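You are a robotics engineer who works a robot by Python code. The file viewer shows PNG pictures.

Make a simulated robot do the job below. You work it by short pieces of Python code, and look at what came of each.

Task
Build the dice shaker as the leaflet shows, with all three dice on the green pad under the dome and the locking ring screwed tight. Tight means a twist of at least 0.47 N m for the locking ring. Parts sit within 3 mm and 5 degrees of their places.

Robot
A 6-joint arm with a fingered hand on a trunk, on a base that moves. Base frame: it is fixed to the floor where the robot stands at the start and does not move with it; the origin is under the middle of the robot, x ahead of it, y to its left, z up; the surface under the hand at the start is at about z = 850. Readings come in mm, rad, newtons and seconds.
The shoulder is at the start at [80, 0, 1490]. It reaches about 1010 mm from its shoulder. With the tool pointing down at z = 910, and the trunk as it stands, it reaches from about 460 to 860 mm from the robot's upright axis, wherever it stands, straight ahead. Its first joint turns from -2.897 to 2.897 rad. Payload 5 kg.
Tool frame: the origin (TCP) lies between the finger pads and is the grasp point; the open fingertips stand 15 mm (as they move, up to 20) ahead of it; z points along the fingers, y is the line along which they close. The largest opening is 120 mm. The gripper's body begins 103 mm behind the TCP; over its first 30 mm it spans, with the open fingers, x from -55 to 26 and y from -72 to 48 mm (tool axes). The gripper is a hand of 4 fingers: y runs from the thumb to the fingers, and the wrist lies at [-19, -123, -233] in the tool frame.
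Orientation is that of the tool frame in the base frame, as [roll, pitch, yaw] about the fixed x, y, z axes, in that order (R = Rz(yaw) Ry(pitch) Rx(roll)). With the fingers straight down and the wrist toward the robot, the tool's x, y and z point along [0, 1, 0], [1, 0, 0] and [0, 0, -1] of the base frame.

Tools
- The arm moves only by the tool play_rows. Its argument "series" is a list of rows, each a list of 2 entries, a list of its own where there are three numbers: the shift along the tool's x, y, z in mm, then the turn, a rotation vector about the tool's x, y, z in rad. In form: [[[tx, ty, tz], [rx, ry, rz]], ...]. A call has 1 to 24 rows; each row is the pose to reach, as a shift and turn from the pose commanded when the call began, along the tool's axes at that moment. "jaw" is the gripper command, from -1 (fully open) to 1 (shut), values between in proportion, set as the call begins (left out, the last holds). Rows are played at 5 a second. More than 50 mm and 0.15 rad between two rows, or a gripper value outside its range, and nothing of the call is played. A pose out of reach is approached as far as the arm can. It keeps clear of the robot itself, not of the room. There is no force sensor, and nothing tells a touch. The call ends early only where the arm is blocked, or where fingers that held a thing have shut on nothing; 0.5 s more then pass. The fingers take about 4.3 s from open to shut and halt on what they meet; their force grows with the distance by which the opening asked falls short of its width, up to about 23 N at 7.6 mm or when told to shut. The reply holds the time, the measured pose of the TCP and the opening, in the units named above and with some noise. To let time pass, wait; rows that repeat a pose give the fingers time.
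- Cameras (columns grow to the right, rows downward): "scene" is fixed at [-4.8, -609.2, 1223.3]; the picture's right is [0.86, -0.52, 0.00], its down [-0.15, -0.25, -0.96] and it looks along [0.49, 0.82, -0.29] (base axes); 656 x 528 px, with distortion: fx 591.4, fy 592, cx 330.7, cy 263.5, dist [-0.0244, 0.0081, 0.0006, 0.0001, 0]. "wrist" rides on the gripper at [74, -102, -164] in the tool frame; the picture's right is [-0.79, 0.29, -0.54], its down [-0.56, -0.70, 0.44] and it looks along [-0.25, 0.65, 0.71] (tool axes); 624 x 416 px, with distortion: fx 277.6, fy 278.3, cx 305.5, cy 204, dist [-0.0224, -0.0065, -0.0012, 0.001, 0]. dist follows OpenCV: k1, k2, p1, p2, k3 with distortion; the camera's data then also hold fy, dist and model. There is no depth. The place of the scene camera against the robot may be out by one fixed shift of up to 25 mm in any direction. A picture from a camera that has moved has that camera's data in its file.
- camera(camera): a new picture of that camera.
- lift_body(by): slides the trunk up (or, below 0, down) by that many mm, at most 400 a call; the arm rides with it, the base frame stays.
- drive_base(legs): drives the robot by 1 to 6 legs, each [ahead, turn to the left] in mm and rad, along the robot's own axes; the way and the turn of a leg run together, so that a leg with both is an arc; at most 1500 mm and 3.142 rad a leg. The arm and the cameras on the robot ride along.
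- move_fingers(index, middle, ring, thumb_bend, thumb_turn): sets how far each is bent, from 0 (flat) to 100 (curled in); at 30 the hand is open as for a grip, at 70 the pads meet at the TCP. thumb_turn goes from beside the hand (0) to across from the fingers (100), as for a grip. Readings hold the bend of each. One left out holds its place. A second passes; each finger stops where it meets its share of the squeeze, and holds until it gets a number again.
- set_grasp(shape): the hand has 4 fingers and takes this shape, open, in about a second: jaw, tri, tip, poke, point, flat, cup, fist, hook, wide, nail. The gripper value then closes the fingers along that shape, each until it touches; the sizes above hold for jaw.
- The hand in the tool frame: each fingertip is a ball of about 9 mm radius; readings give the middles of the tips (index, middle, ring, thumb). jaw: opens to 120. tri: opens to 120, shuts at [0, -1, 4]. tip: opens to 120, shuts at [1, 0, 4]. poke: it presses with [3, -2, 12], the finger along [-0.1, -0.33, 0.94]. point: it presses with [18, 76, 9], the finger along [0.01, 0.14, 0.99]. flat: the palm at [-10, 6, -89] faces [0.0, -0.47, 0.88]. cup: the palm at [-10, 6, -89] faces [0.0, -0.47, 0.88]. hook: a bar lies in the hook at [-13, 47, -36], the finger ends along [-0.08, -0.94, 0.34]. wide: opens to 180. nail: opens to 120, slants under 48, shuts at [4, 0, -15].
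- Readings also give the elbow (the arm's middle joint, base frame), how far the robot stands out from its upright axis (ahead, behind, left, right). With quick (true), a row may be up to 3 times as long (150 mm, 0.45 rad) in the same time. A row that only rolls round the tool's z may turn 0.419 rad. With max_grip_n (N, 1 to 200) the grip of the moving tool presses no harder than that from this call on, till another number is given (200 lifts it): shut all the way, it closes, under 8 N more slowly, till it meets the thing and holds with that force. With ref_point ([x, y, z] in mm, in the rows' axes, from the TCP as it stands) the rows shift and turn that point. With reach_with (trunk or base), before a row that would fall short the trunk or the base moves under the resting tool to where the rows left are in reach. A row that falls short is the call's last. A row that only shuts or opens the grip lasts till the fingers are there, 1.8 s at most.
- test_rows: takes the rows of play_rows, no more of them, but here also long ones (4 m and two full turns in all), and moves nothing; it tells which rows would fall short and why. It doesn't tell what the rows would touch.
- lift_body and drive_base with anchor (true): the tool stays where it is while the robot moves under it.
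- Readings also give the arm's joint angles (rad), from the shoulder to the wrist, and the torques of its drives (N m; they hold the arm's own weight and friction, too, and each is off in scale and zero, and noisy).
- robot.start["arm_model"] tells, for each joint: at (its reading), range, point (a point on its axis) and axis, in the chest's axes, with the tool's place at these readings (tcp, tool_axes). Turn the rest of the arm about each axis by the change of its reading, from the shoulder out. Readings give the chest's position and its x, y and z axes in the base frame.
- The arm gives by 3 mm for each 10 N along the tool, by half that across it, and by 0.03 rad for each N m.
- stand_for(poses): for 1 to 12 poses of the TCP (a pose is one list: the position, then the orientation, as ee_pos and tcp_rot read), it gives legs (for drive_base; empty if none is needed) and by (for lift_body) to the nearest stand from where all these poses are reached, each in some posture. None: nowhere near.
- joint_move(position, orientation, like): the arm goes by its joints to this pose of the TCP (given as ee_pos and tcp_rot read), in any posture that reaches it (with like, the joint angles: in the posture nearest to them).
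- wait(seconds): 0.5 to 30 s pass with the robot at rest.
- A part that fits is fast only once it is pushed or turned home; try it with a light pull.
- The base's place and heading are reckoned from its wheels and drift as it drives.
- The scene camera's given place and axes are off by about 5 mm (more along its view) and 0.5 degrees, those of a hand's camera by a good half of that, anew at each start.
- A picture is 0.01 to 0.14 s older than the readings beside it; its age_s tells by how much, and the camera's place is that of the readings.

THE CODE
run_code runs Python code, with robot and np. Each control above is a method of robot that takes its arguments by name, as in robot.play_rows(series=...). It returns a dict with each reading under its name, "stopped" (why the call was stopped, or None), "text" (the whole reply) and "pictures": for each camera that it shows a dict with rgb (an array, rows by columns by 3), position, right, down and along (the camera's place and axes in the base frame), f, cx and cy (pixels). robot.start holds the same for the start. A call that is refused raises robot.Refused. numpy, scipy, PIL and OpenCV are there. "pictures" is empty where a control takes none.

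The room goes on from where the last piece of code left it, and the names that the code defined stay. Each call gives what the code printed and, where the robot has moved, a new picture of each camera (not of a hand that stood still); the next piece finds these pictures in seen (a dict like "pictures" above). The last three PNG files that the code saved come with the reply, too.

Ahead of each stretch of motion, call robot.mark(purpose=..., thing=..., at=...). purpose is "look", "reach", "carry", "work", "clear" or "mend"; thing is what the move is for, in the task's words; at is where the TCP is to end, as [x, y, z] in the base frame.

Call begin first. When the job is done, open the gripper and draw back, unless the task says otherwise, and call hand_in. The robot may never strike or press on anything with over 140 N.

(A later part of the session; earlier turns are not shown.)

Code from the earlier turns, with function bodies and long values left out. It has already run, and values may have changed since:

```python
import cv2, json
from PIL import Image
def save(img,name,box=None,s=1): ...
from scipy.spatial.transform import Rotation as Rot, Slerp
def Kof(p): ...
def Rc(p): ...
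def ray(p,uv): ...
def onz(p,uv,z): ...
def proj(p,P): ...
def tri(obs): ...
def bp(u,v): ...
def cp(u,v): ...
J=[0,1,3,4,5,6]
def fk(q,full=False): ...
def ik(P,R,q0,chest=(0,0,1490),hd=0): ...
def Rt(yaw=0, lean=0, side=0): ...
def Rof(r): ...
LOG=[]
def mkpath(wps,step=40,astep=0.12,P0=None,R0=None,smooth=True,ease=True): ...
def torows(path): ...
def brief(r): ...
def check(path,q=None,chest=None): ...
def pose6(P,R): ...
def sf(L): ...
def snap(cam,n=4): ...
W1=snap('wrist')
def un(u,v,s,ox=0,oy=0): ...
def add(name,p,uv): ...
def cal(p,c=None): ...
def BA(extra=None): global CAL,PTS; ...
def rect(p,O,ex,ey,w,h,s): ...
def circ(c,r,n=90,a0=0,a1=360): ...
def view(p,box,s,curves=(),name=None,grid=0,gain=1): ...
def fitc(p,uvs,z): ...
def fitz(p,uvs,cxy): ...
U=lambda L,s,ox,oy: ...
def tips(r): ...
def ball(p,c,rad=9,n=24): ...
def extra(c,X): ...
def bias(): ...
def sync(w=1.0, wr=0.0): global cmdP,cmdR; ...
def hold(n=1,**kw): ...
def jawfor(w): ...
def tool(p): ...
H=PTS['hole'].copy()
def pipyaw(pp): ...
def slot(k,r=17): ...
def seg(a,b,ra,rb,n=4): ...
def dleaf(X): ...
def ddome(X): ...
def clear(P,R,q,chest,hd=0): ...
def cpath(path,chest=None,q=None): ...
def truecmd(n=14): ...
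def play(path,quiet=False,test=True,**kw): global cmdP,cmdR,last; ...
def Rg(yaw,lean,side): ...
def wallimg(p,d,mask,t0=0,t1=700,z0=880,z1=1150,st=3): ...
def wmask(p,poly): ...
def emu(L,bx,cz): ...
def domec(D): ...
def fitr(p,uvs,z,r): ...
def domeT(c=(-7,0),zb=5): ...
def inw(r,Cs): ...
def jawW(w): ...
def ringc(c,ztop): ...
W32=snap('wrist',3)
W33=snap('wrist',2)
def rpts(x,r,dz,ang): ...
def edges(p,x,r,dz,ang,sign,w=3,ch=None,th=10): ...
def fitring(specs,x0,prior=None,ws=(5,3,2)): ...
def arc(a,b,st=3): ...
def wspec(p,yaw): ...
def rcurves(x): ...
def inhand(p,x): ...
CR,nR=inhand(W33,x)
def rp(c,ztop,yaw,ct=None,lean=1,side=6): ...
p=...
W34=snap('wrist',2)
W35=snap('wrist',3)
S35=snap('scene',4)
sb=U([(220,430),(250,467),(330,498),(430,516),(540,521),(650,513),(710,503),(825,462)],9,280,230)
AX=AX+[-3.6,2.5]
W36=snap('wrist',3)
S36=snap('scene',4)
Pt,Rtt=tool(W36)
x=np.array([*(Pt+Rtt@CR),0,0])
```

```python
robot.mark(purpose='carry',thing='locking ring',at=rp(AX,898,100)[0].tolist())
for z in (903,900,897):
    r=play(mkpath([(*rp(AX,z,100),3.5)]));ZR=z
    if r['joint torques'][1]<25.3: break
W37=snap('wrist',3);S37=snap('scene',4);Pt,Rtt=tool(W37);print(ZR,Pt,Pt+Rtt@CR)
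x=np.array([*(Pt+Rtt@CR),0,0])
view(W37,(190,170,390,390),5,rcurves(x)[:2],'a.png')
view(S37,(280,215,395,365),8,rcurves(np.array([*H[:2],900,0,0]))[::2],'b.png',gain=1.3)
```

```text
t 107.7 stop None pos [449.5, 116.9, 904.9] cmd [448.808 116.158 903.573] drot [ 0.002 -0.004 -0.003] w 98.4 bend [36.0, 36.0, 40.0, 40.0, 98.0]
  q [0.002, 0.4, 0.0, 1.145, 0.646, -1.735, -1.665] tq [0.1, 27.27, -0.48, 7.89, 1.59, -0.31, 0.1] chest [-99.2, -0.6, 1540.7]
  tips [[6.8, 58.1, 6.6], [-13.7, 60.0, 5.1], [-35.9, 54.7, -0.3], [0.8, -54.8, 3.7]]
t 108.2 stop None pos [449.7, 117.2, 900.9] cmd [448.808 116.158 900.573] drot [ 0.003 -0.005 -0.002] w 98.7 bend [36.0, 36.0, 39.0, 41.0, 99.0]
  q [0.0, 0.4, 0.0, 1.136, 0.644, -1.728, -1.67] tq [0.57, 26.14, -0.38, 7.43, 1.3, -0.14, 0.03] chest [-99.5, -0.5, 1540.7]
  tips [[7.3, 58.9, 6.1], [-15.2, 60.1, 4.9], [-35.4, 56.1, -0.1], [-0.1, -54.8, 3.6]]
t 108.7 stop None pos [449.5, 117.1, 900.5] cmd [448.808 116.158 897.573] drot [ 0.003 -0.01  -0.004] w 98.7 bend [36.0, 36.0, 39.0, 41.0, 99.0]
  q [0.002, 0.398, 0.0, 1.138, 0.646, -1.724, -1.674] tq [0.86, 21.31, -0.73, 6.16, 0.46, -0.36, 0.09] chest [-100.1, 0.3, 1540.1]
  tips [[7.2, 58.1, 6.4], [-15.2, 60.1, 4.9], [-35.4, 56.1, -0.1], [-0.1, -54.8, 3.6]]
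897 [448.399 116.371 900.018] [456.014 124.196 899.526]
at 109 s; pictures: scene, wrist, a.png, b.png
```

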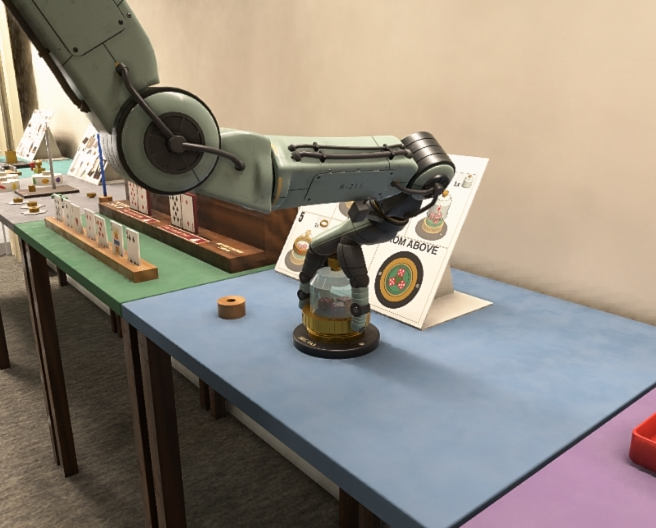

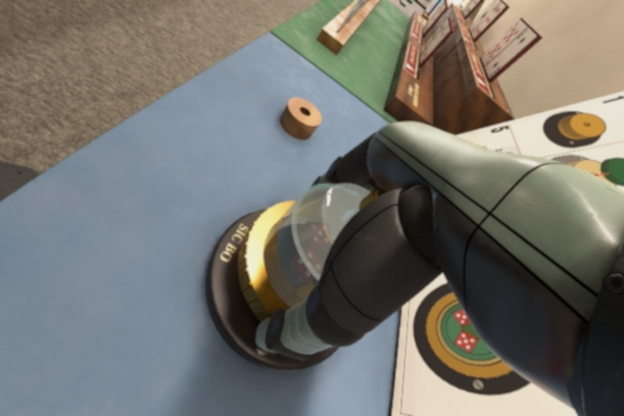

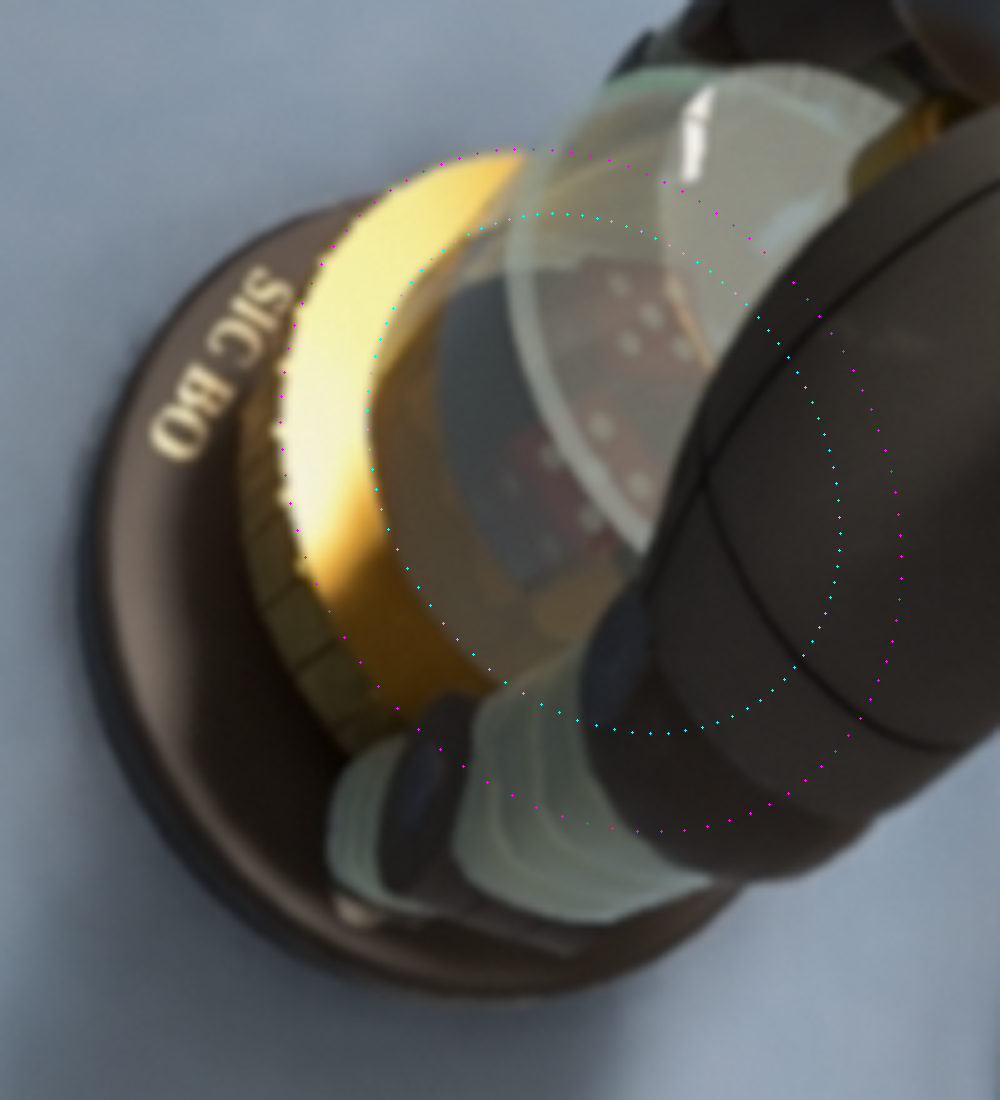

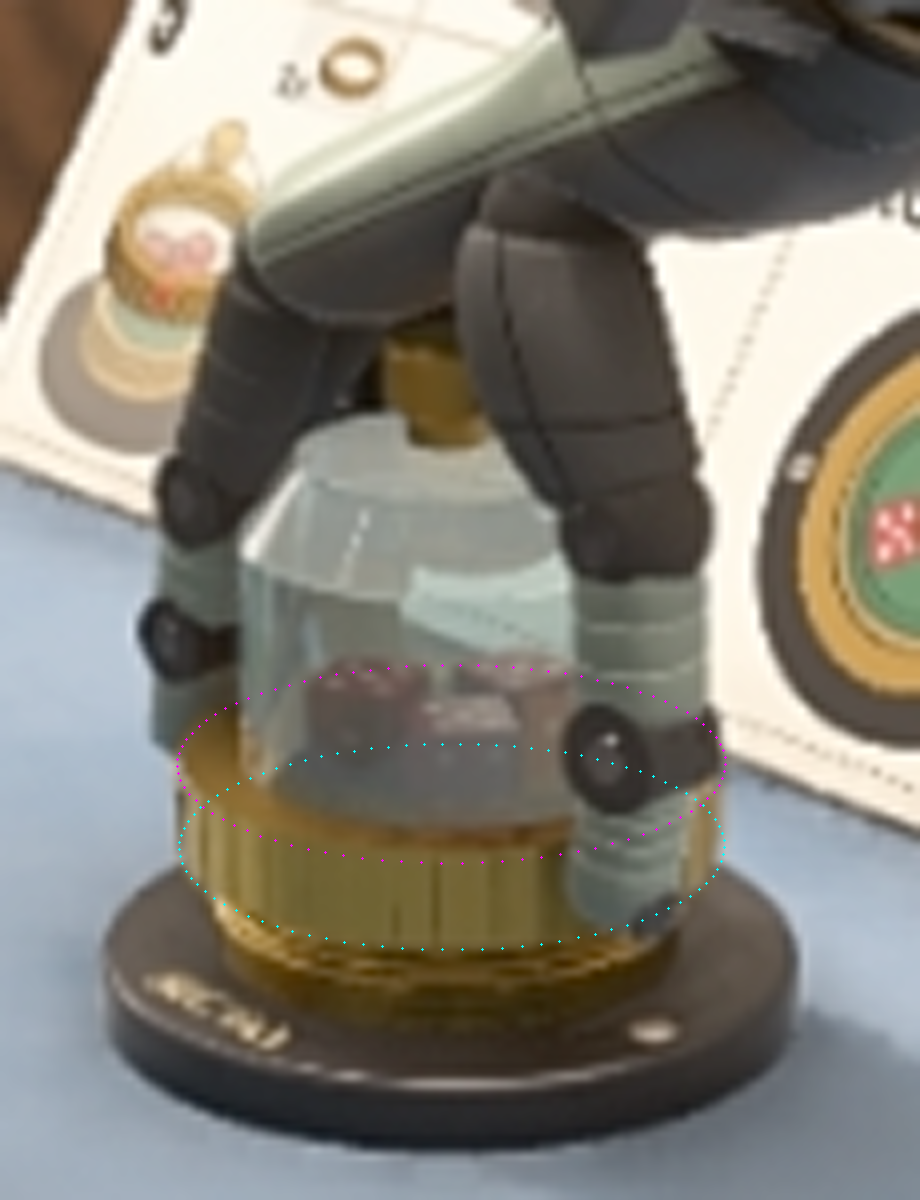

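```python
Image.fromarray(np.hstack([view(W36,(235,235,315,365),8,gain=1.6),view(W37,(235,235,315,365),8,gain=1.6)])).save('a.png')
def shift(a,b,box):
    A=cv2.cvtColor(a['rgb'],cv2.COLOR_RGB2GRAY).astype(np.float32);B=cv2.cvtColor(b['rgb'],cv2.COLOR_RGB2GRAY).astype(np.float32)
    A-=cv2.GaussianBlur(A,(0,0),3);B-=cv2.GaussianBlur(B,(0,0),3)
    M=np.float32([[1,0,box[0]],[0,1,box[1]]])
    cc,M=cv2.findTransformECC(A[box[1]:box[3],box[0]:box[2]].copy(),B,M,cv2.MOTION_TRANSLATION,(3,100,1e-5),None,1);return round(cc,2),(M[:,2]-box[:2]).round(2)
print('ring',shift(W36,W37,(240,235,270,290)),'thumb',shift(W36,W37,(268,315,310,345)))
def wrench(r,r0):
    q=np.array(r['joint angles']);T=fk(q);Jm=np.zeros((6,6))
    for k,i in enumerate(J):
        q2=q.copy();q2[i]+=1e-4;T2=fk(q2);Jm[:3,k]=(T2[:3,3]-T[:3,3])*10;Jm[3:,k]=Rot.from_matrix(T2[:3,:3]@T[:3,:3].T).as_rotvec()*1e4
    return Jm,(np.array(r['joint torques'])-np.array(r0['joint torques']))[J]
Jm,dt=wrench(LOG[-1],LOG[-3]);print(dt,np.linalg.solve(Jm.T,dt))
view(S37,(305,230,370,285),16,name='b.png',gain=2.2)
```

```text
ring (0.96, array([-0.21,  0.15])) thumb (0.97, array([0.53, 0.4 ]))
[ 0.76 -5.96 -1.73 -1.13 -0.05 -0.01] [-9.658 -1.818 -3.885 -0.249 -2.027 -1.04 ]
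at 109 s; pictures: a.png, b.png
```

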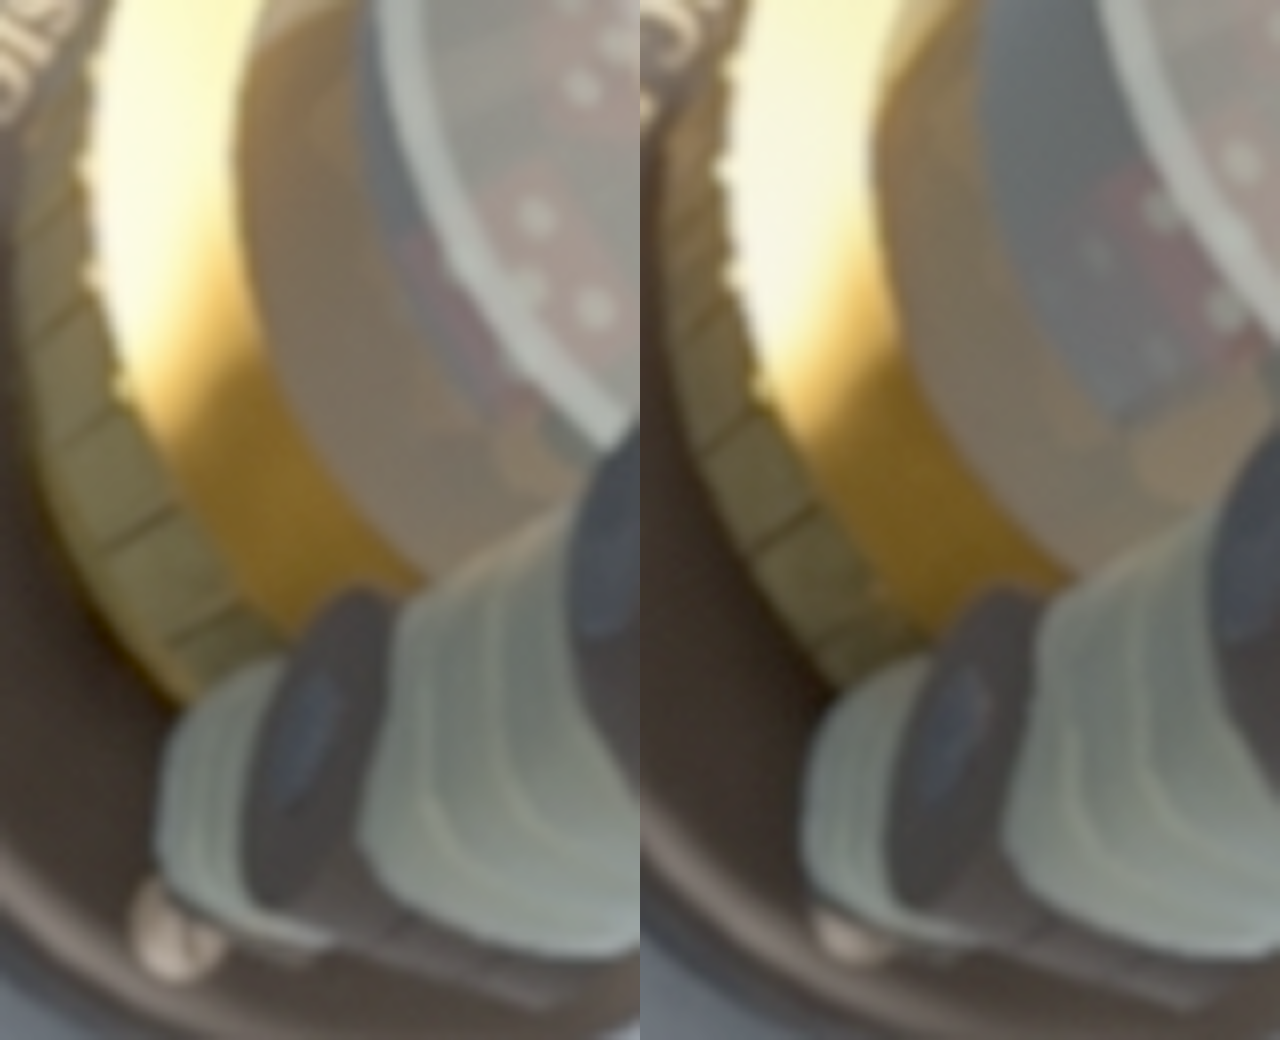

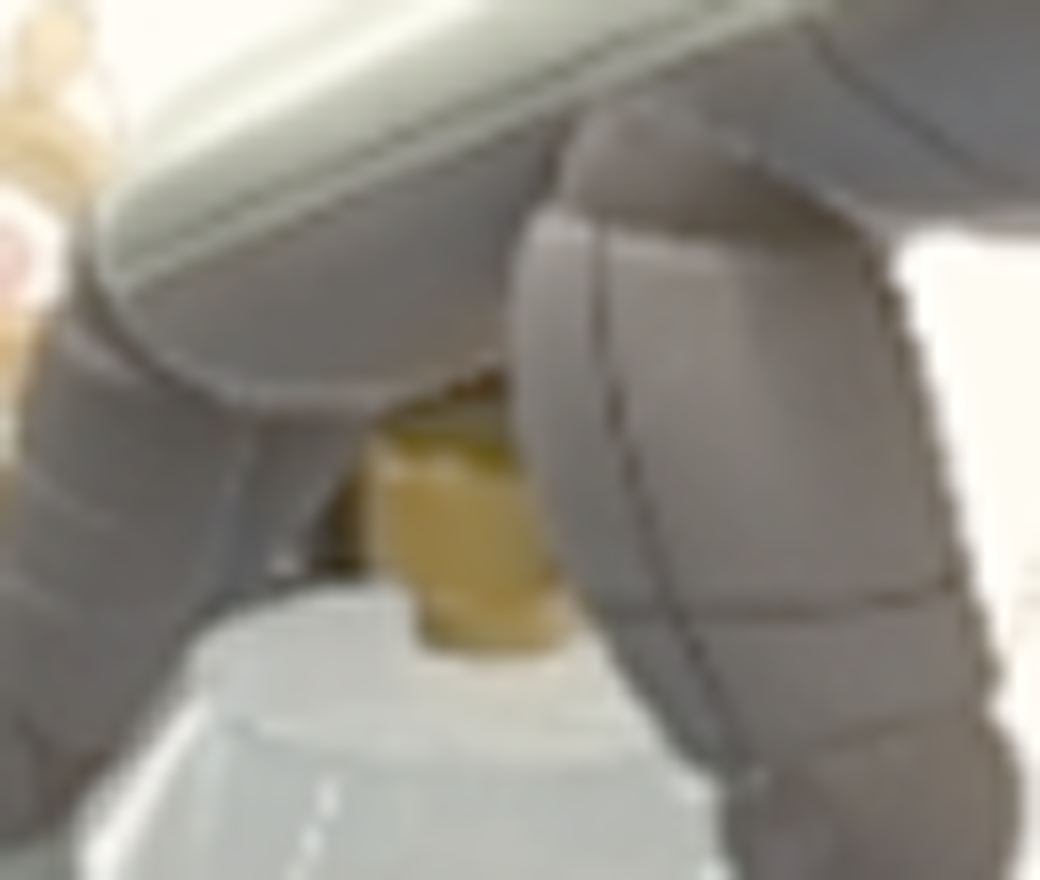

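```python
def dome_pts():
    L=[circ((0,0,z),r,48) for z,r in [(10,39.5),(25,39.5),(40,39.5),(50,39.5),(57.5,39.5),(66,34.5),(74.5,29),(84,12.2),(90,12.2),(96,11.8)]]
    return np.concatenate(L)+[0,0,886.2]
DP=dome_pts()
def dcap(X,a,b,ra,rb):
    a=np.array(a,float);b=np.array(b,float);t=np.clip((X-a)@(b-a)/((b-a)@(b-a)),0,1);return (np.linalg.norm(X-a-np.outer(t,b-a),axis=1)-(ra+(rb-ra)*t)).min()
def domeclear(P,R,c):
    X=(DP+[c[0],c[1],0]-P)@R
    dn=(X-[-10,6,-88.3])@np.array([0,-.47,.88]);dx=X[:,0]-29;dy=(X-[0,28,-77])@np.array([0,.88,.47])
    Q=np.c_[dn,dx,dy];dp=(np.linalg.norm(np.maximum(Q,0),axis=1)+np.minimum(Q.max(1),0)).min()
    return dict(palm=round(dp),index=round(dcap(X,(15,28,-88),(11,58,-48),13,12)),mid=round(dcap(X,(-10,30,-88),(-13,62,-50),13,12)),thumb=round(min(dcap(X,(5,-48,-100),(2,-58,-55),20,16),dcap(X,(2,-58,-55),(0,-62,-20),15,13))))
print('now',domeclear(*rp(AX,900.3,100),AX))
CG=np.array([4.,0,4.3])
for sd in (24,27,30,34):
    print(sd,[domeclear(*rp(AX,z,100,CG,-1.2,sd),AX) for z in (893,885)])
for sd in (27,30):
  for ys in (range(0,151,15),range(-15,-166,-15)):
    q=np.array([-.1,0,0,1.7,0.2,-1.,0])
    for y in ys:
        P,R=rp(AX,888,y,CG,-1.2,sd);q,d=clear(P,R,q,np.array([-100,0,1540.]))
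        if d['e']>1: break
        print(sd,y,q[J].round(2),d['hand'],d['cam'],d['arm'],d['elbow'])
```

```text
now {'palm': -1, 'index': 1, 'mid': 1, 'thumb': 12}
24 [{'palm': 7, 'index': 5, 'mid': 14, 'thumb': 7}, {'palm': 4, 'index': 1, 'mid': 11, 'thumb': 6}]
27 [{'palm': 10, 'index': 6, 'mid': 15, 'thumb': 8}, {'palm': 7, 'index': 2, 'mid': 13, 'thumb': 8}]
30 [{'palm': 14, 'index': 6, 'mid': 17, 'thumb': 10}, {'palm': 8, 'index': 3, 'mid': 15, 'thumb': 9}]
34 [{'palm': 15, 'index': 7, 'mid': 19, 'thumb': 11}, {'palm': 10, 'index': 4, 'mid': 18, 'thumb': 11}]
27 0 [ 0.02 -0.05  1.61  0.48 -0.95 -0.02] 94 279 299 [-1.0, -0.0, 1132.0]
27 15 [ 0.08  0.05  1.51  0.65 -1.12 -0.35] 86 275 276 [38.0, -5.0, 1135.0]
27 30 [ 0.11  0.16  1.36  0.73 -1.28 -0.61] 76 266 249 [83.0, -11.0, 1145.0]
27 45 [ 0.11  0.29  1.19  0.77 -1.42 -0.83] 71 252 216 [132.0, -16.0, 1161.0]
27 60 [ 0.08  0.42  0.98  0.76 -1.53 -1.05] 68 235 180 [182.0, -16.0, 1185.0]
27 75 [ 0.04  0.58  0.72  0.71 -1.6  -1.29] 64 215 140 [235.0, -10.0, 1221.0]
27 -15 [-0.09 -0.12  1.68  0.2  -0.82  0.43] 98 276 318 [-29.0, -1.0, 1131.0]
27 -30 [-0.22 -0.15  1.71 -0.18 -0.82  0.97] 104 268 329 [-42.0, -5.0, 1132.0]
27 -45 [-0.37 -0.14  1.7  -0.49 -0.95  1.47] 110 254 331 [-36.0, -6.0, 1131.0]
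27 -60 [-0.49 -0.08  1.65 -0.67 -1.17  1.83] 116 237 323 [-15.0, 3.0, 1131.0]
27 -75 [-0.57  0.    1.56 -0.75 -1.39  2.11] 123 216 305 [14.0, 22.0, 1133.0]
27 -90 [-0.61  0.11  1.43 -0.76 -1.58  2.34] 124 194 278 [49.0, 48.0, 1140.0]
27 -105 [-0.62  0.23  1.27 -0.73 -1.74  2.57] 117 171 245 [87.0, 77.0, 1153.0]
27 -120 [-0.6   0.36  1.08 -0.65 -1.85  2.8 ] 111 150 207 [129.0, 103.0, 1174.0]
30 0 [ 0.05 -0.05  1.59  0.56 -0.95 -0.06] 94 279 299 [0.0, -1.0, 1132.0]
30 15 [ 0.1   0.06  1.47  0.71 -1.13 -0.37] 84 274 274 [43.0, -7.0, 1136.0]
30 30 [ 0.13  0.18  1.32  0.78 -1.3  -0.62] 75 262 245 [91.0, -14.0, 1147.0]
30 45 [ 0.12  0.32  1.13  0.8  -1.44 -0.84] 69 247 212 [142.0, -19.0, 1165.0]
30 60 [ 0.09  0.46  0.89  0.78 -1.54 -1.06] 64 228 173 [196.0, -19.0, 1194.0]
30 75 [ 0.05  0.65  0.56  0.72 -1.58 -1.32] 59 207 132 [257.0, -12.0, 1240.0]
30 -15 [-0.06 -0.12  1.67  0.29 -0.79  0.37] 98 279 318 [-32.0, -1.0, 1131.0]
30 -30 [-0.2  -0.16  1.71 -0.12 -0.76  0.95] 104 272 331 [-48.0, -6.0, 1132.0]
30 -45 [-0.35 -0.16  1.7  -0.48 -0.89  1.49] 110 261 335 [-44.0, -9.0, 1132.0]
30 -60 [-0.48 -0.1   1.65 -0.69 -1.11  1.88] 116 244 328 [-24.0, -2.0, 1131.0]
30 -75 [-0.58 -0.02  1.56 -0.77 -1.34  2.16] 122 224 310 [6.0, 17.0, 1132.0]
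30 -90 [-0.62  0.09  1.43 -0.79 -1.55  2.39] 124 202 283 [42.0, 45.0, 1138.0]
30 -105 [-0.64  0.22  1.27 -0.76 -1.72  2.62] 117 179 249 [82.0, 75.0, 1151.0]
30 -120 [-0.62  0.36  1.07 -0.68 -1.83  2.85] 111 157 210 [125.0, 104.0, 1172.0]
at 109 s; pictures: none, as the robot has not moved
```

```python
robot.mark(purpose='clear',thing='locking ring',at=rp(AX,902,100)[0].tolist())
play([rp(AX,900.5,100)],quiet=True)
last=robot.move_fingers(index=26,middle=14,ring=12,thumb_bend=28);LOG.append(last);brief(last)
W38=snap('wrist',3);S38=snap('scene',6)
view(W38,(190,150,390,390),4,name='a.png')
Image.fromarray(np.vstack([view(S_,(290,300,385,355),12,rcurves(np.array([*H[:2],900,0,0]))[2:],gain=1.3) for S_ in (S37,S38)])).save('b.png')
```

```text
t 110.3 stop None pos [448.1, 115.5, 901.4] cmd [448.808 116.158 901.073] drot [ 0.003 -0.005 -0.001] w 132.1 bend [27.0, 18.0, 17.0, 25.0, 100.0]
  q [0.002, 0.398, 0.0, 1.138, 0.644, -1.73, -1.67] tq [0.05, 26.59, -0.47, 7.32, 1.35, -0.3, 0.06] chest [-99.4, -1.0, 1539.5]
  tips [[9.2, 73.4, 2.6], [-13.1, 94.4, -2.6], [-39.4, 92.2, -10.0], [-7.1, -73.3, 0.3]]
at 110 s; pictures: scene, wrist, a.png, b.png
```

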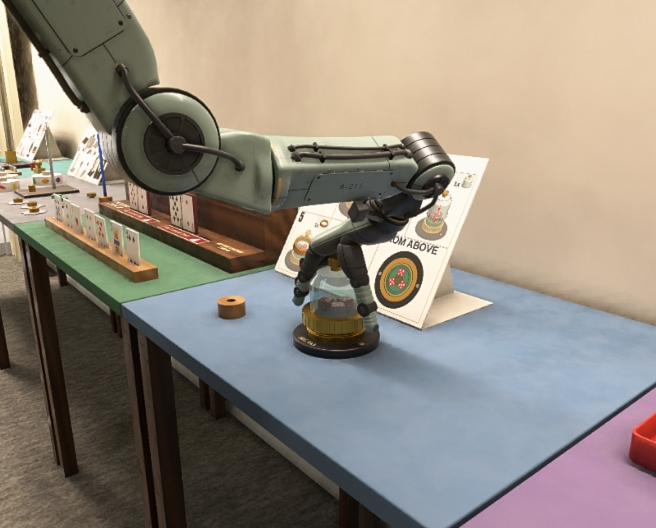

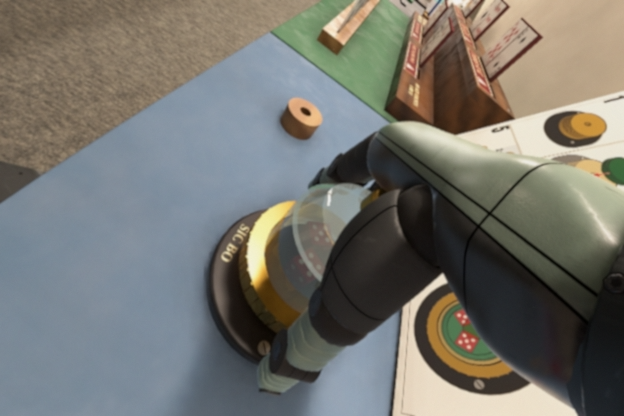

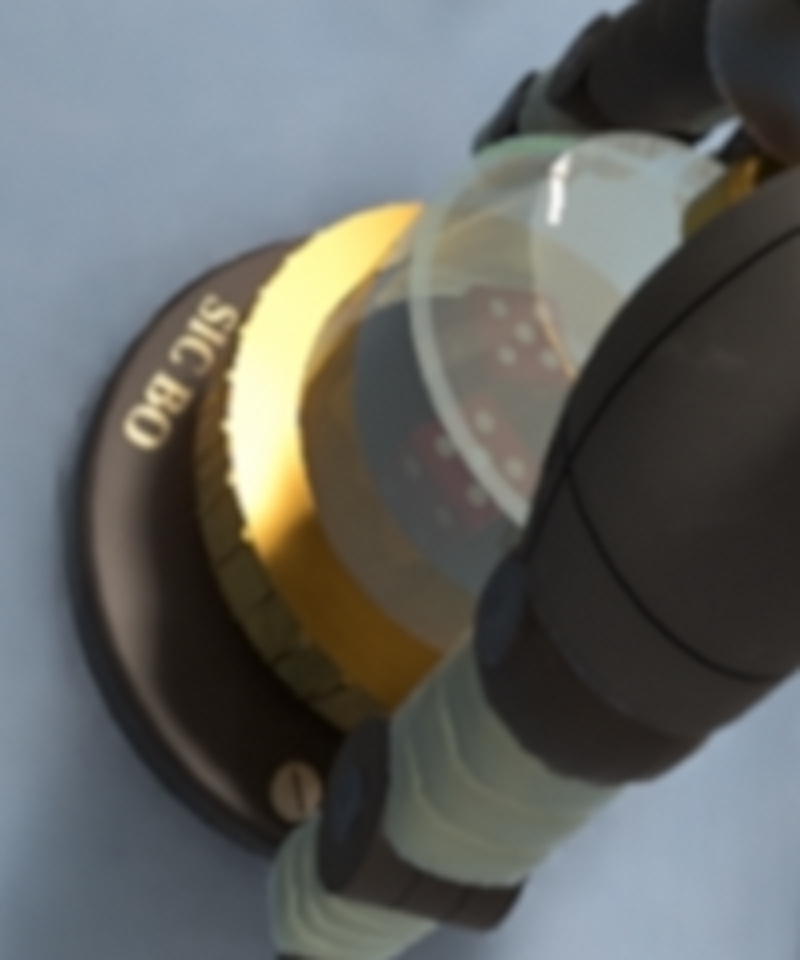

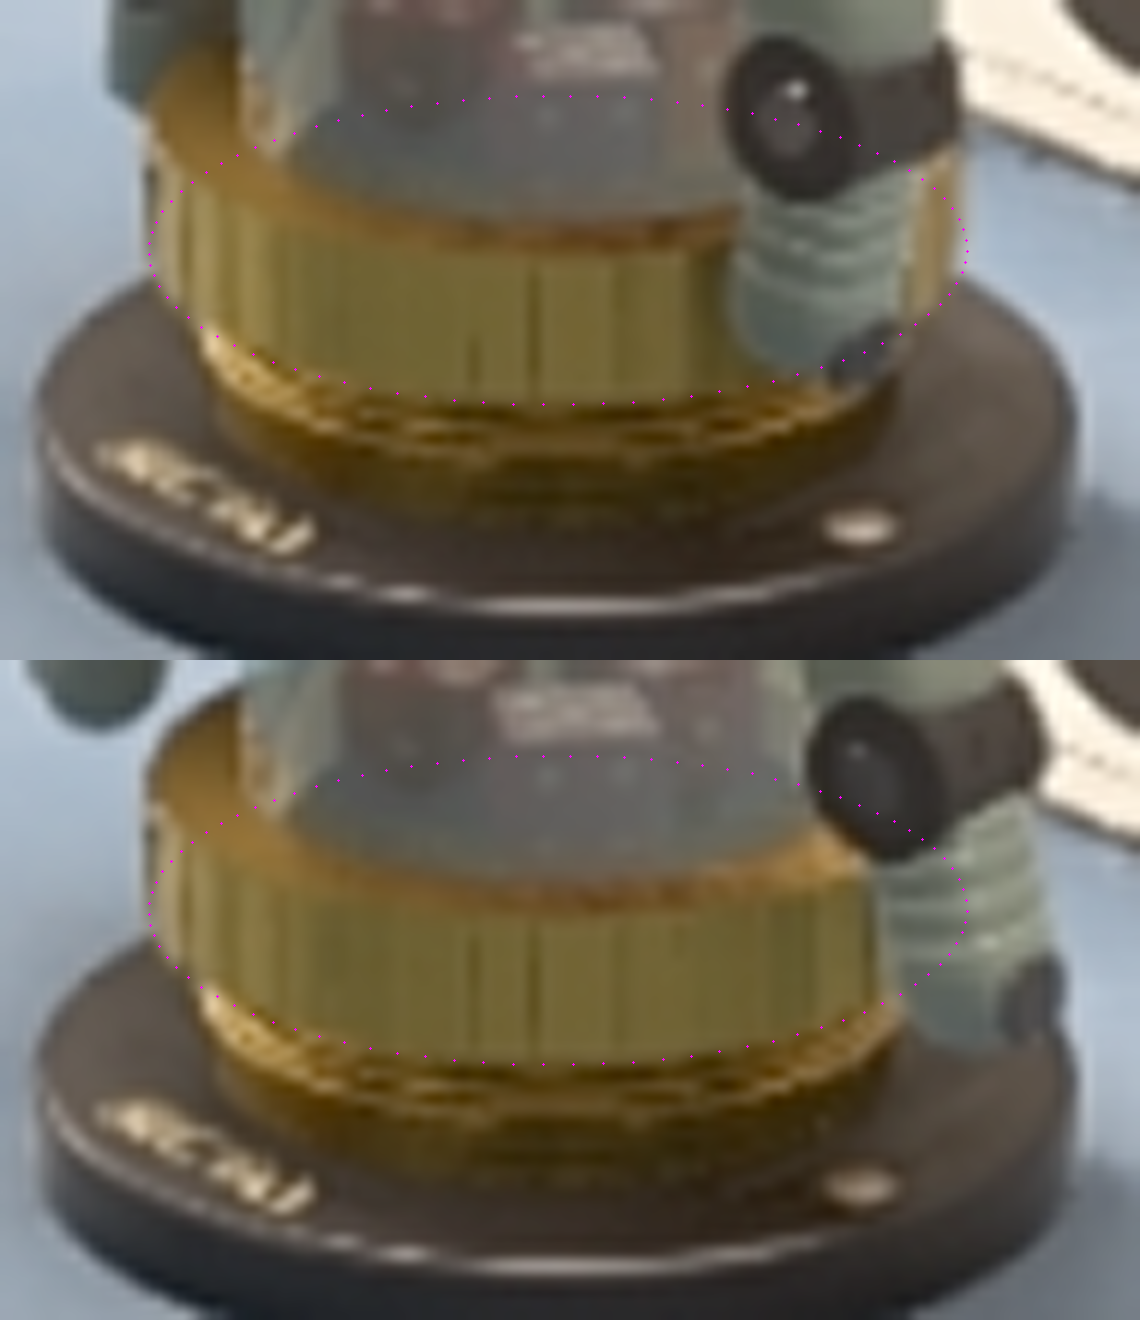

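```python
CG=np.array([6.5,-1.5,4.0]);SD=26;LN=0
AXT={100:(456.4,124.0),64:(456.7,123.7),0:(459.8,121.3),-20:(461.3,120.9),-110:(463.5,123.5)}
def axis(y):
    k=sorted(AXT);return np.array([np.interp(y,k,[AXT[i][j] for i in k]) for j in (0,1)])
def sp(y,z): return rp(axis(y),z,y,CG,LN,SD)
p=[]
for t,dz in [(0,4),(.12,8),(.35,9),(.58,9),(.8,8),(.95,4.5),(1,0)]:
    y=100-32*t;p.append(rp(axis(y),900.5*(1-t)+892.5*t+dz,y,CR*(1-t)+CG*t,1-t,6+(SD-6)*t));print(p[-1][0].round(1),domeclear(*p[-1],axis(y)))
cpath(p)
print('end',domeclear(*sp(0,885),axis(0)))
robot.mark(purpose='reach',thing='locking ring',at=p[-1][0].tolist())
play(p);print(tips(last))
W39=snap('wrist',3);S39=snap('scene',4)
Pt,Rtt=tool(W39);c=Pt+Rtt@CG;print(c)
view(W39,(190,150,390,390),4,[circ((*c[:2],850),66.5),circ((*c[:2],901),52.6)],name='a.png')
view(S39,(270,215,400,365),8,[ball(S39,c_) for c_ in tips(last)],'b.png',gain=1.4)
```

```text
[448.8 116.2 905.1] {'palm': 3, 'index': 3, 'mid': 3, 'thumb': 13}
[450.2 117.8 908.7] {'palm': 7, 'index': 6, 'mid': 7, 'thumb': 13}
[453.3 120.3 908.7] {'palm': 9, 'index': 6, 'mid': 11, 'thumb': 11}
[457.  121.9 906.9] {'palm': 10, 'index': 7, 'mid': 14, 'thumb': 9}
[460.8 122.5 903.7] {'palm': 11, 'index': 8, 'mid': 16, 'thumb': 9}
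[463.4 122.4 898.4] {'palm': 11, 'index': 8, 'mid': 17, 'thumb': 9}
[464.3 122.3 893.2] {'palm': 10, 'index': 6, 'mid': 16, 'thumb': 8}
[449. 116. 905.] [ 0.    0.4   1.15  0.64 -1.74 -1.66] {'e': 0.0, 'hand': 118, 'cam': 250, 'arm': 176, 'wall': 345, 'dome': 147, 'elbow': [175.0, -1.0, 1180.0]}
[450. 118. 909.] [ 0.    0.41  1.14  0.65 -1.73 -1.58] {'e': 0.0, 'hand': 116, 'cam': 251, 'arm': 175, 'wall': 342, 'dome': 155, 'elbow': [178.0, -1.0, 1181.0]}
[453. 120. 909.] [ 0.01  0.43  1.1   0.67 -1.71 -1.45] {'e': 0.0, 'hand': 105, 'cam': 248, 'arm': 170, 'wall': 338, 'dome': 164, 'elbow': [184.0, -3.0, 1185.0]}
[457. 122. 907.] [ 0.02  0.45  1.04  0.69 -1.67 -1.34] {'e': 0.0, 'hand': 93, 'cam': 243, 'arm': 167, 'wall': 334, 'dome': 158, 'elbow': [191.0, -6.0, 1189.0]}
[461. 123. 904.] [ 0.04  0.46  0.98  0.72 -1.63 -1.24] {'e': 0.0, 'hand': 81, 'cam': 237, 'arm': 166, 'wall': 333, 'dome': 149, 'elbow': [197.0, -10.0, 1193.0]}
[463. 122. 898.] [ 0.06  0.48  0.93  0.74 -1.6  -1.18] {'e': 0.0, 'hand': 72, 'cam': 231, 'arm': 165, 'wall': 331, 'dome': 140, 'elbow': [201.0, -14.0, 1195.0]}
[464. 122. 893.] [ 0.06  0.48  0.89  0.75 -1.57 -1.17] {'e': 0.0, 'hand': 67, 'cam': 228, 'arm': 164, 'wall': 329, 'dome': 135, 'elbow': [204.0, -15.0, 1197.0]}
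end {'palm': 7, 'index': 2, 'mid': 14, 'thumb': 8}
t 112.3 stop None pos [464.8, 123.0, 892.7] cmd [464.271 122.279 893.246] drot [0.001 0.002 0.   ] w 130.9 bend [27.0, 14.0, 12.0, 24.0, 100.0]
  q [0.065, 0.483, 0.0, 0.892, 0.75, -1.574, -1.173] tq [0.29, 28.62, -0.97, 7.02, 1.59, -0.18, -0.05] chest [-99.7, -0.7, 1539.5]
  tips [[9.2, 73.4, 2.6], [-13.6, 102.0, -4.0], [-39.1, 100.8, -13.4], [-6.5, -71.2, 0.9]]
[[483.567 194.58  894.456]
 [515.954 212.346 890.357]
 [540.572 201.111 887.566]
 [443.18   54.946 888.992]]
[457.4   125.446 891.837]
at 112 s; pictures: scene, wrist, a.png, b.png
```

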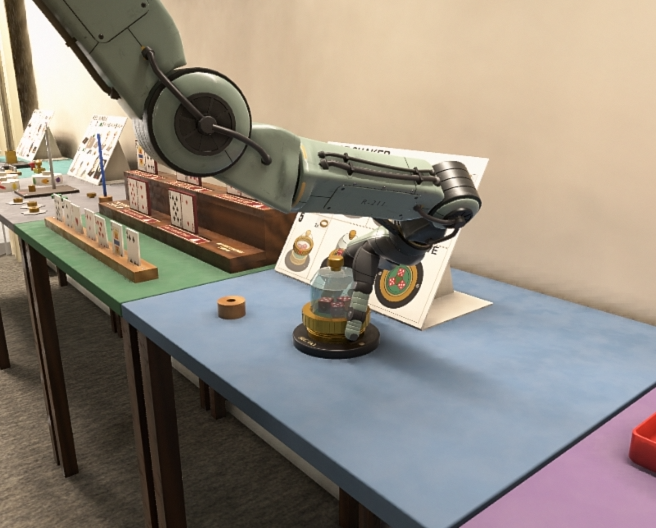

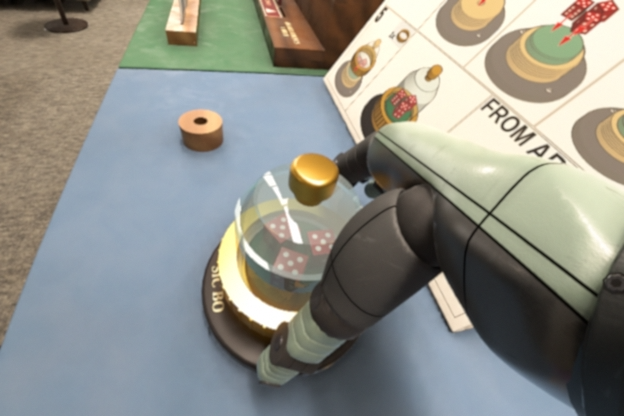

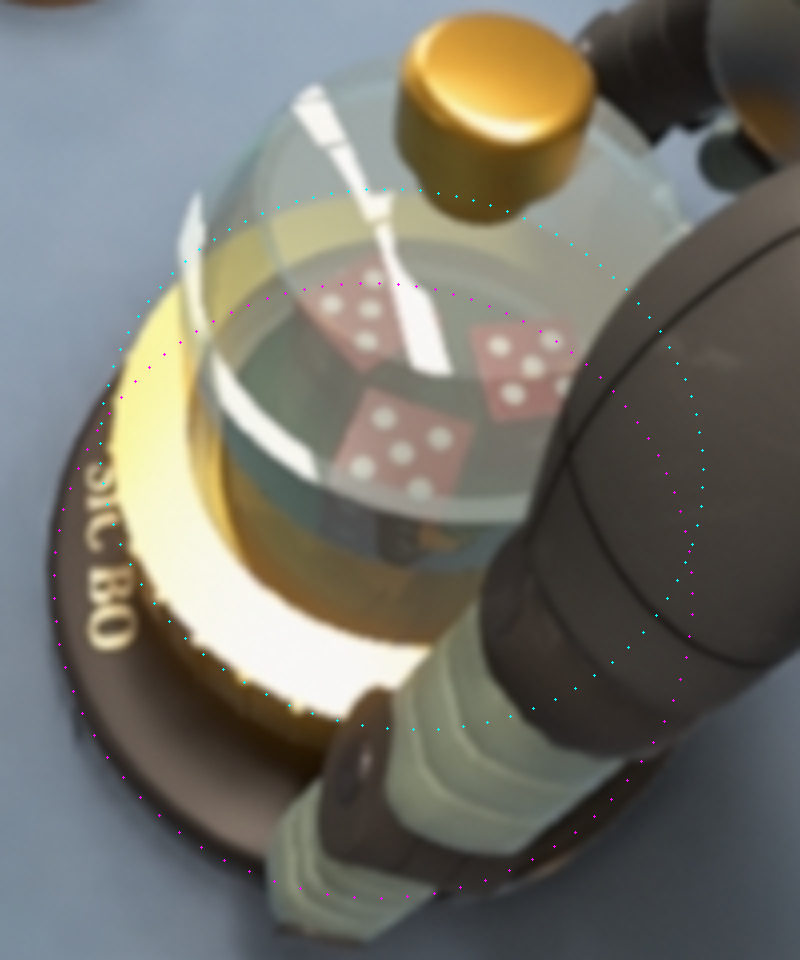

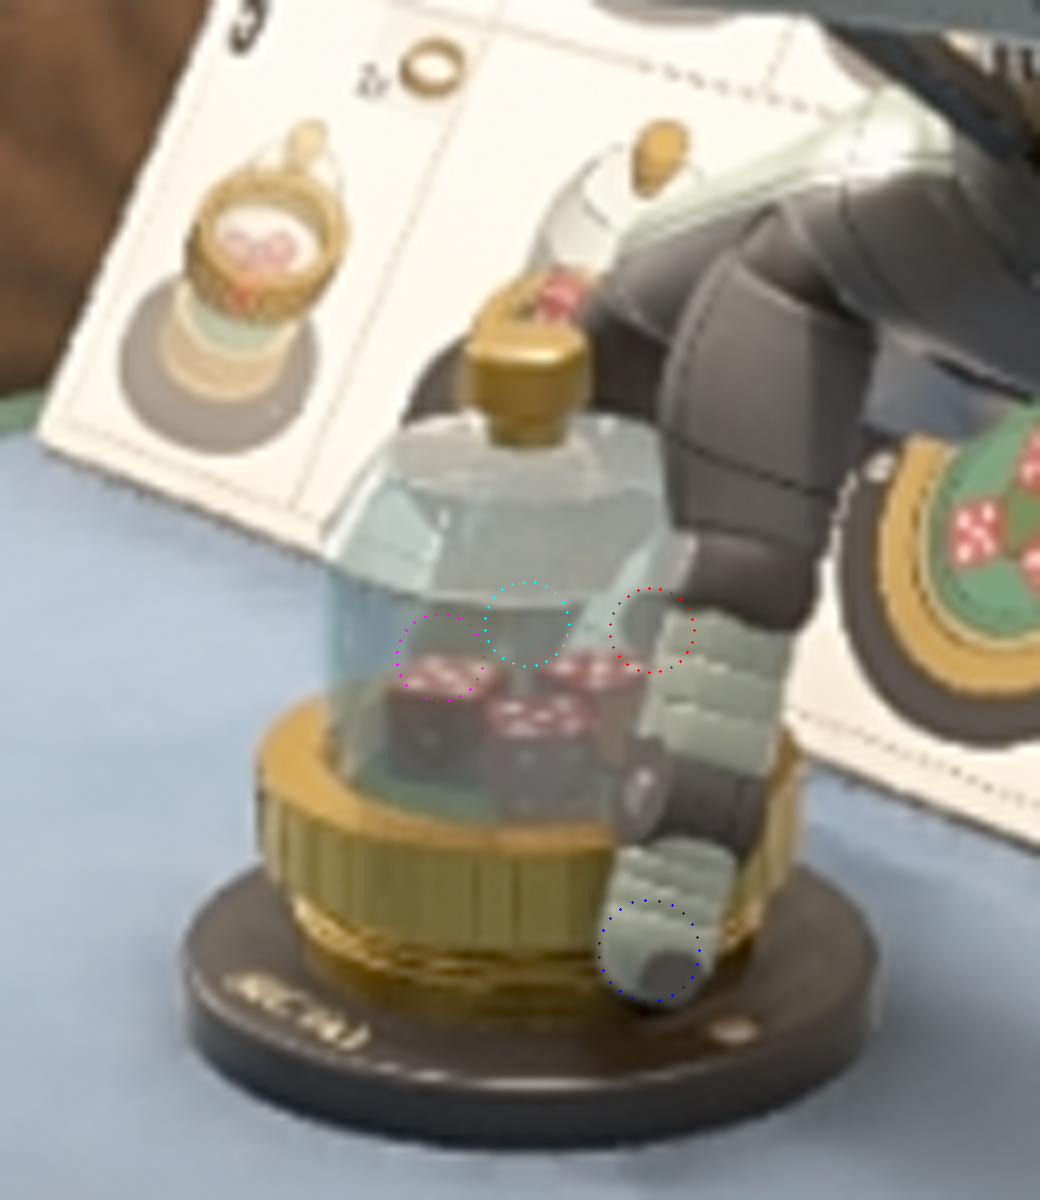

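```python
FREE68=last
def fing(**k):
    global last
    last=robot.move_fingers(**k);LOG.append(last);brief(last);return last
fing(index=48,middle=20,ring=17,thumb_bend=44,thumb_turn=95)
print(last['text'])
W40=snap('wrist',3);S40=snap('scene',4)
Pt,Rtt=tool(W40);c=Pt+Rtt@CG;print(c,tips(last))
view(W40,(190,140,390,390),4,[circ((*c[:2],850),66.5),circ((*c[:2],901),52.6),circ((*c[:2],980.5),12.1,30)],name='a.png')
view(S40,(270,215,400,365),8,[ball(S40,c_) for c_ in tips(last)],'b.png',gain=1.4)
```

```text
t 113.5 stop None pos [465.3, 122.9, 892.8] cmd [464.271 122.279 893.246] drot [ 0.003  0.    -0.003] w 112.0 bend [35.0, 20.0, 17.0, 17.0, 95.0]
  q [0.065, 0.483, 0.0, 0.894, 0.75, -1.574, -1.173] tq [0.06, 27.82, -0.46, 7.46, 1.56, -0.26, -0.01] chest [-99.4, -0.8, 1539.5]
  tips [[7.8, 58.9, 6.5], [-14.6, 89.9, 1.0], [-39.2, 92.2, -8.5], [6.6, -67.5, 2.4]]
t: 113.5
ee_pos: [465.3, 122.9, 892.8]
tcp_rot: [3.139, -0.455, 2.756]
grip_width: 112.0
shape: fingers
bend: [35.0, 20.0, 17.0, 17.0, 95.0]
fingertips: [[7.8, 58.9, 6.5], [-14.6, 89.9, 1.0], [-39.2, 92.2, -8.5], [6.6, -67.5, 2.4]]
joint angles: [0.065, 0.483, 0.0, 0.894, 0.75, -1.574, -1.173]
joint torques: [0.06, 27.82, -0.46, 7.46, 1.56, -0.26, -0.01]
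elbow: [204.3, -15.0, 1195.6]
trunk travel left (down, up): [-819.0, 21.0]
robot x, y, heading: [-100.4, -2.7, -0.0]
stands out: [677.0, 296.0, 338.0, 338.0]
chest position: [-99.4, -0.8, 1539.5]
chest axes: [[1.0, -0.0019, -0.0001], [0.0019, 1.0, 0.0], [0.0001, 0.0, 1.0]]
[457.875 125.428 891.951] [[478.382 181.175 890.526]
 [510.952 201.396 885.695]
 [536.154 193.622 883.423]
 [433.373  63.017 893.387]]
at 113 s; pictures: scene, wrist, a.png, b.png
```

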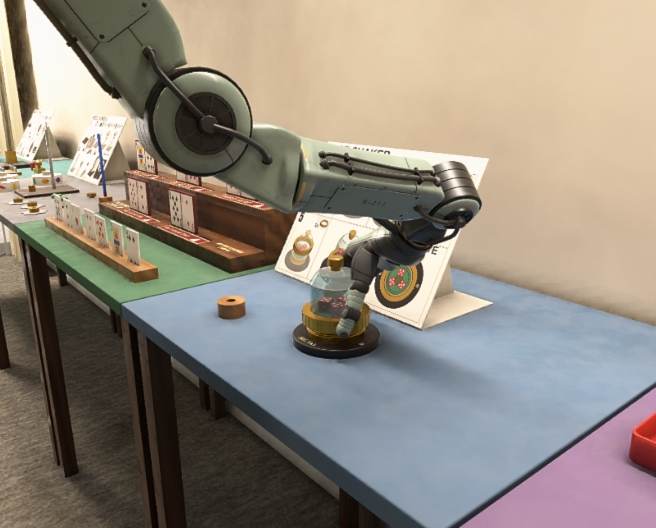

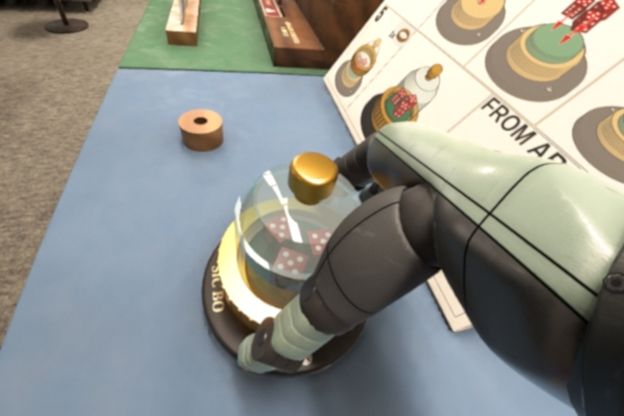

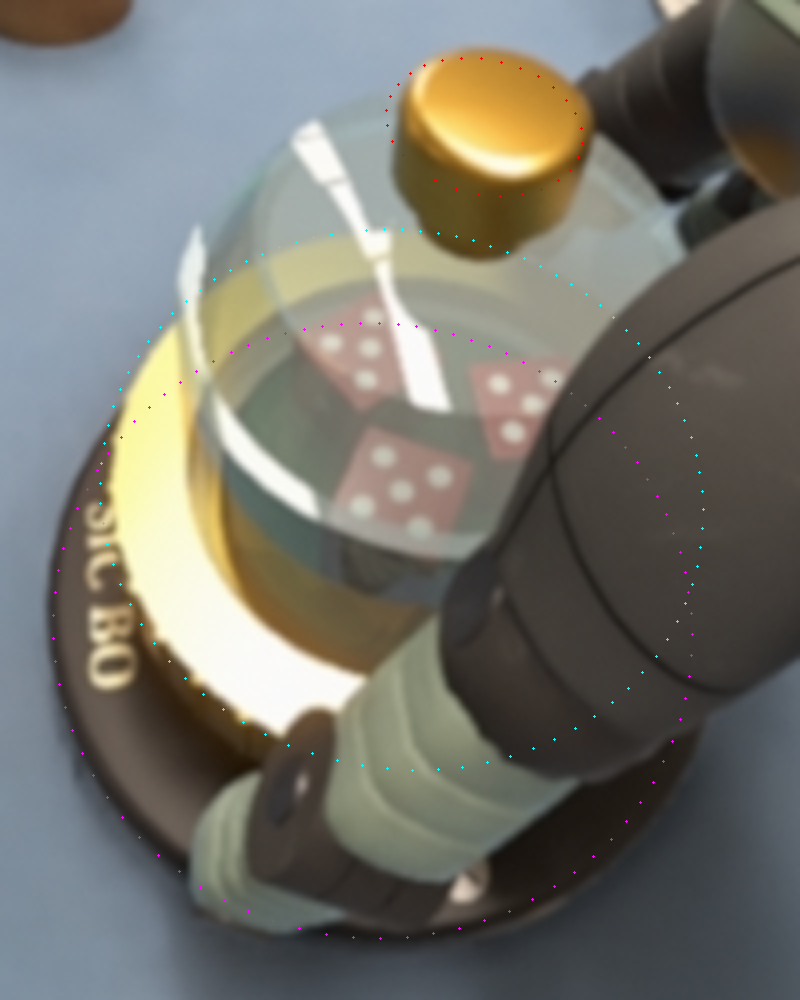

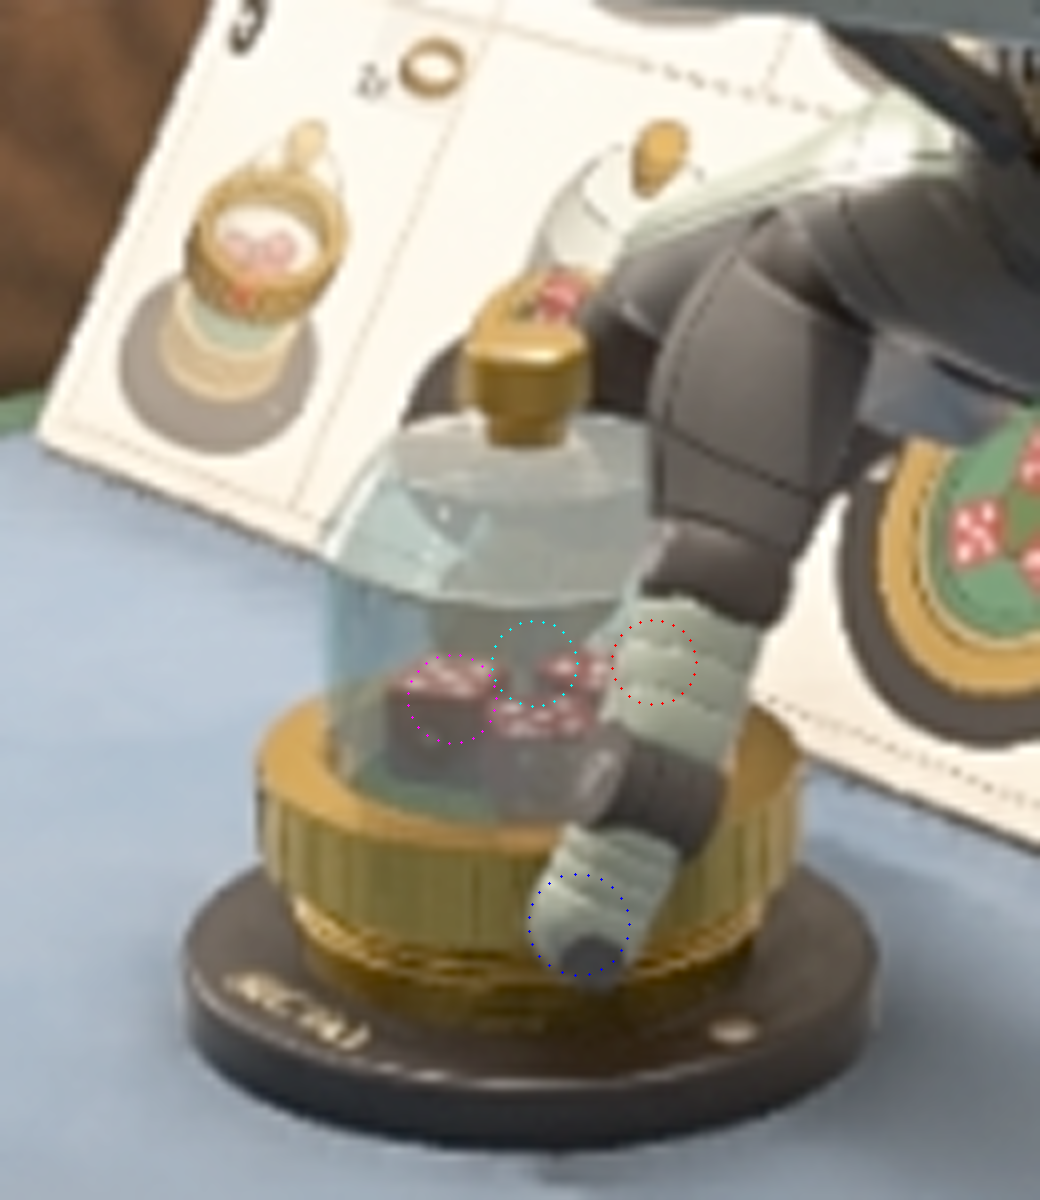

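```python
def tloc(Wp,uw,Sp,us,dr):
    w=cal(Wp);w['position']=w['position']+dr
    X,e=tri([(w,uw),(cal(Sp),us)]);Pt,Rtt=tool(Wp);return (Rtt.T@(X-dr-Pt)).round(1),e,'radial',np.linalg.norm(X[:2]-H[:2]).round(1),'z',X[2].round(1)
kn=fitr(W40,U([(402,100),(425,63),(480,46),(545,63),(585,100),(594,130)],4,190,140),980.5,12.1);print('knob',kn)
rg=fitr(W40,U([(170,325),(128,390),(111,470),(122,560),(165,645),(225,705),(280,735)],4,190,140),901.5,52.6);print('ring',rg)
dr=np.r_[H[:2]-rg[0],0]
print('MCP cap',tloc(W40,un(468,610,4,190,140),S40,un(655,558,8,270,215),dr))
print('IP cap',tloc(W40,un(288,790,4,190,140),S40,un(598,782,8,270,215),dr))
Image.fromarray(np.hstack([view(p_,(235,220,355,400),3) for p_ in (W1,W32,W33,W39,W40)])).save('a.png')
r=robot.test_rows(series=[[[0,0,0],[0,0,0]]]);print(r['text'])
```

```text
knob (array([459.81, 127.7 ]), np.float64(0.15))
ring (array([459.5 , 125.13]), np.float64(0.15))
MCP cap (array([ 19.8, -49.6, -60.4]), [0.4, 0.4], 'radial', np.float64(50.6), 'z', np.float64(955.6))
IP cap (array([ 16.2, -64.4, -21.8]), [0.0, 0.0], 'radial', np.float64(63.2), 'z', np.float64(919.3))
every row is in reach
fingertips at the last pose, as now bent (base frame): [[477.0, 181.0, 892.0], [509.0, 201.0, 887.0], [535.0, 193.0, 885.0], [432.0, 62.0, 895.0]]
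at 113 s; pictures: scene, wrist, a.png
```

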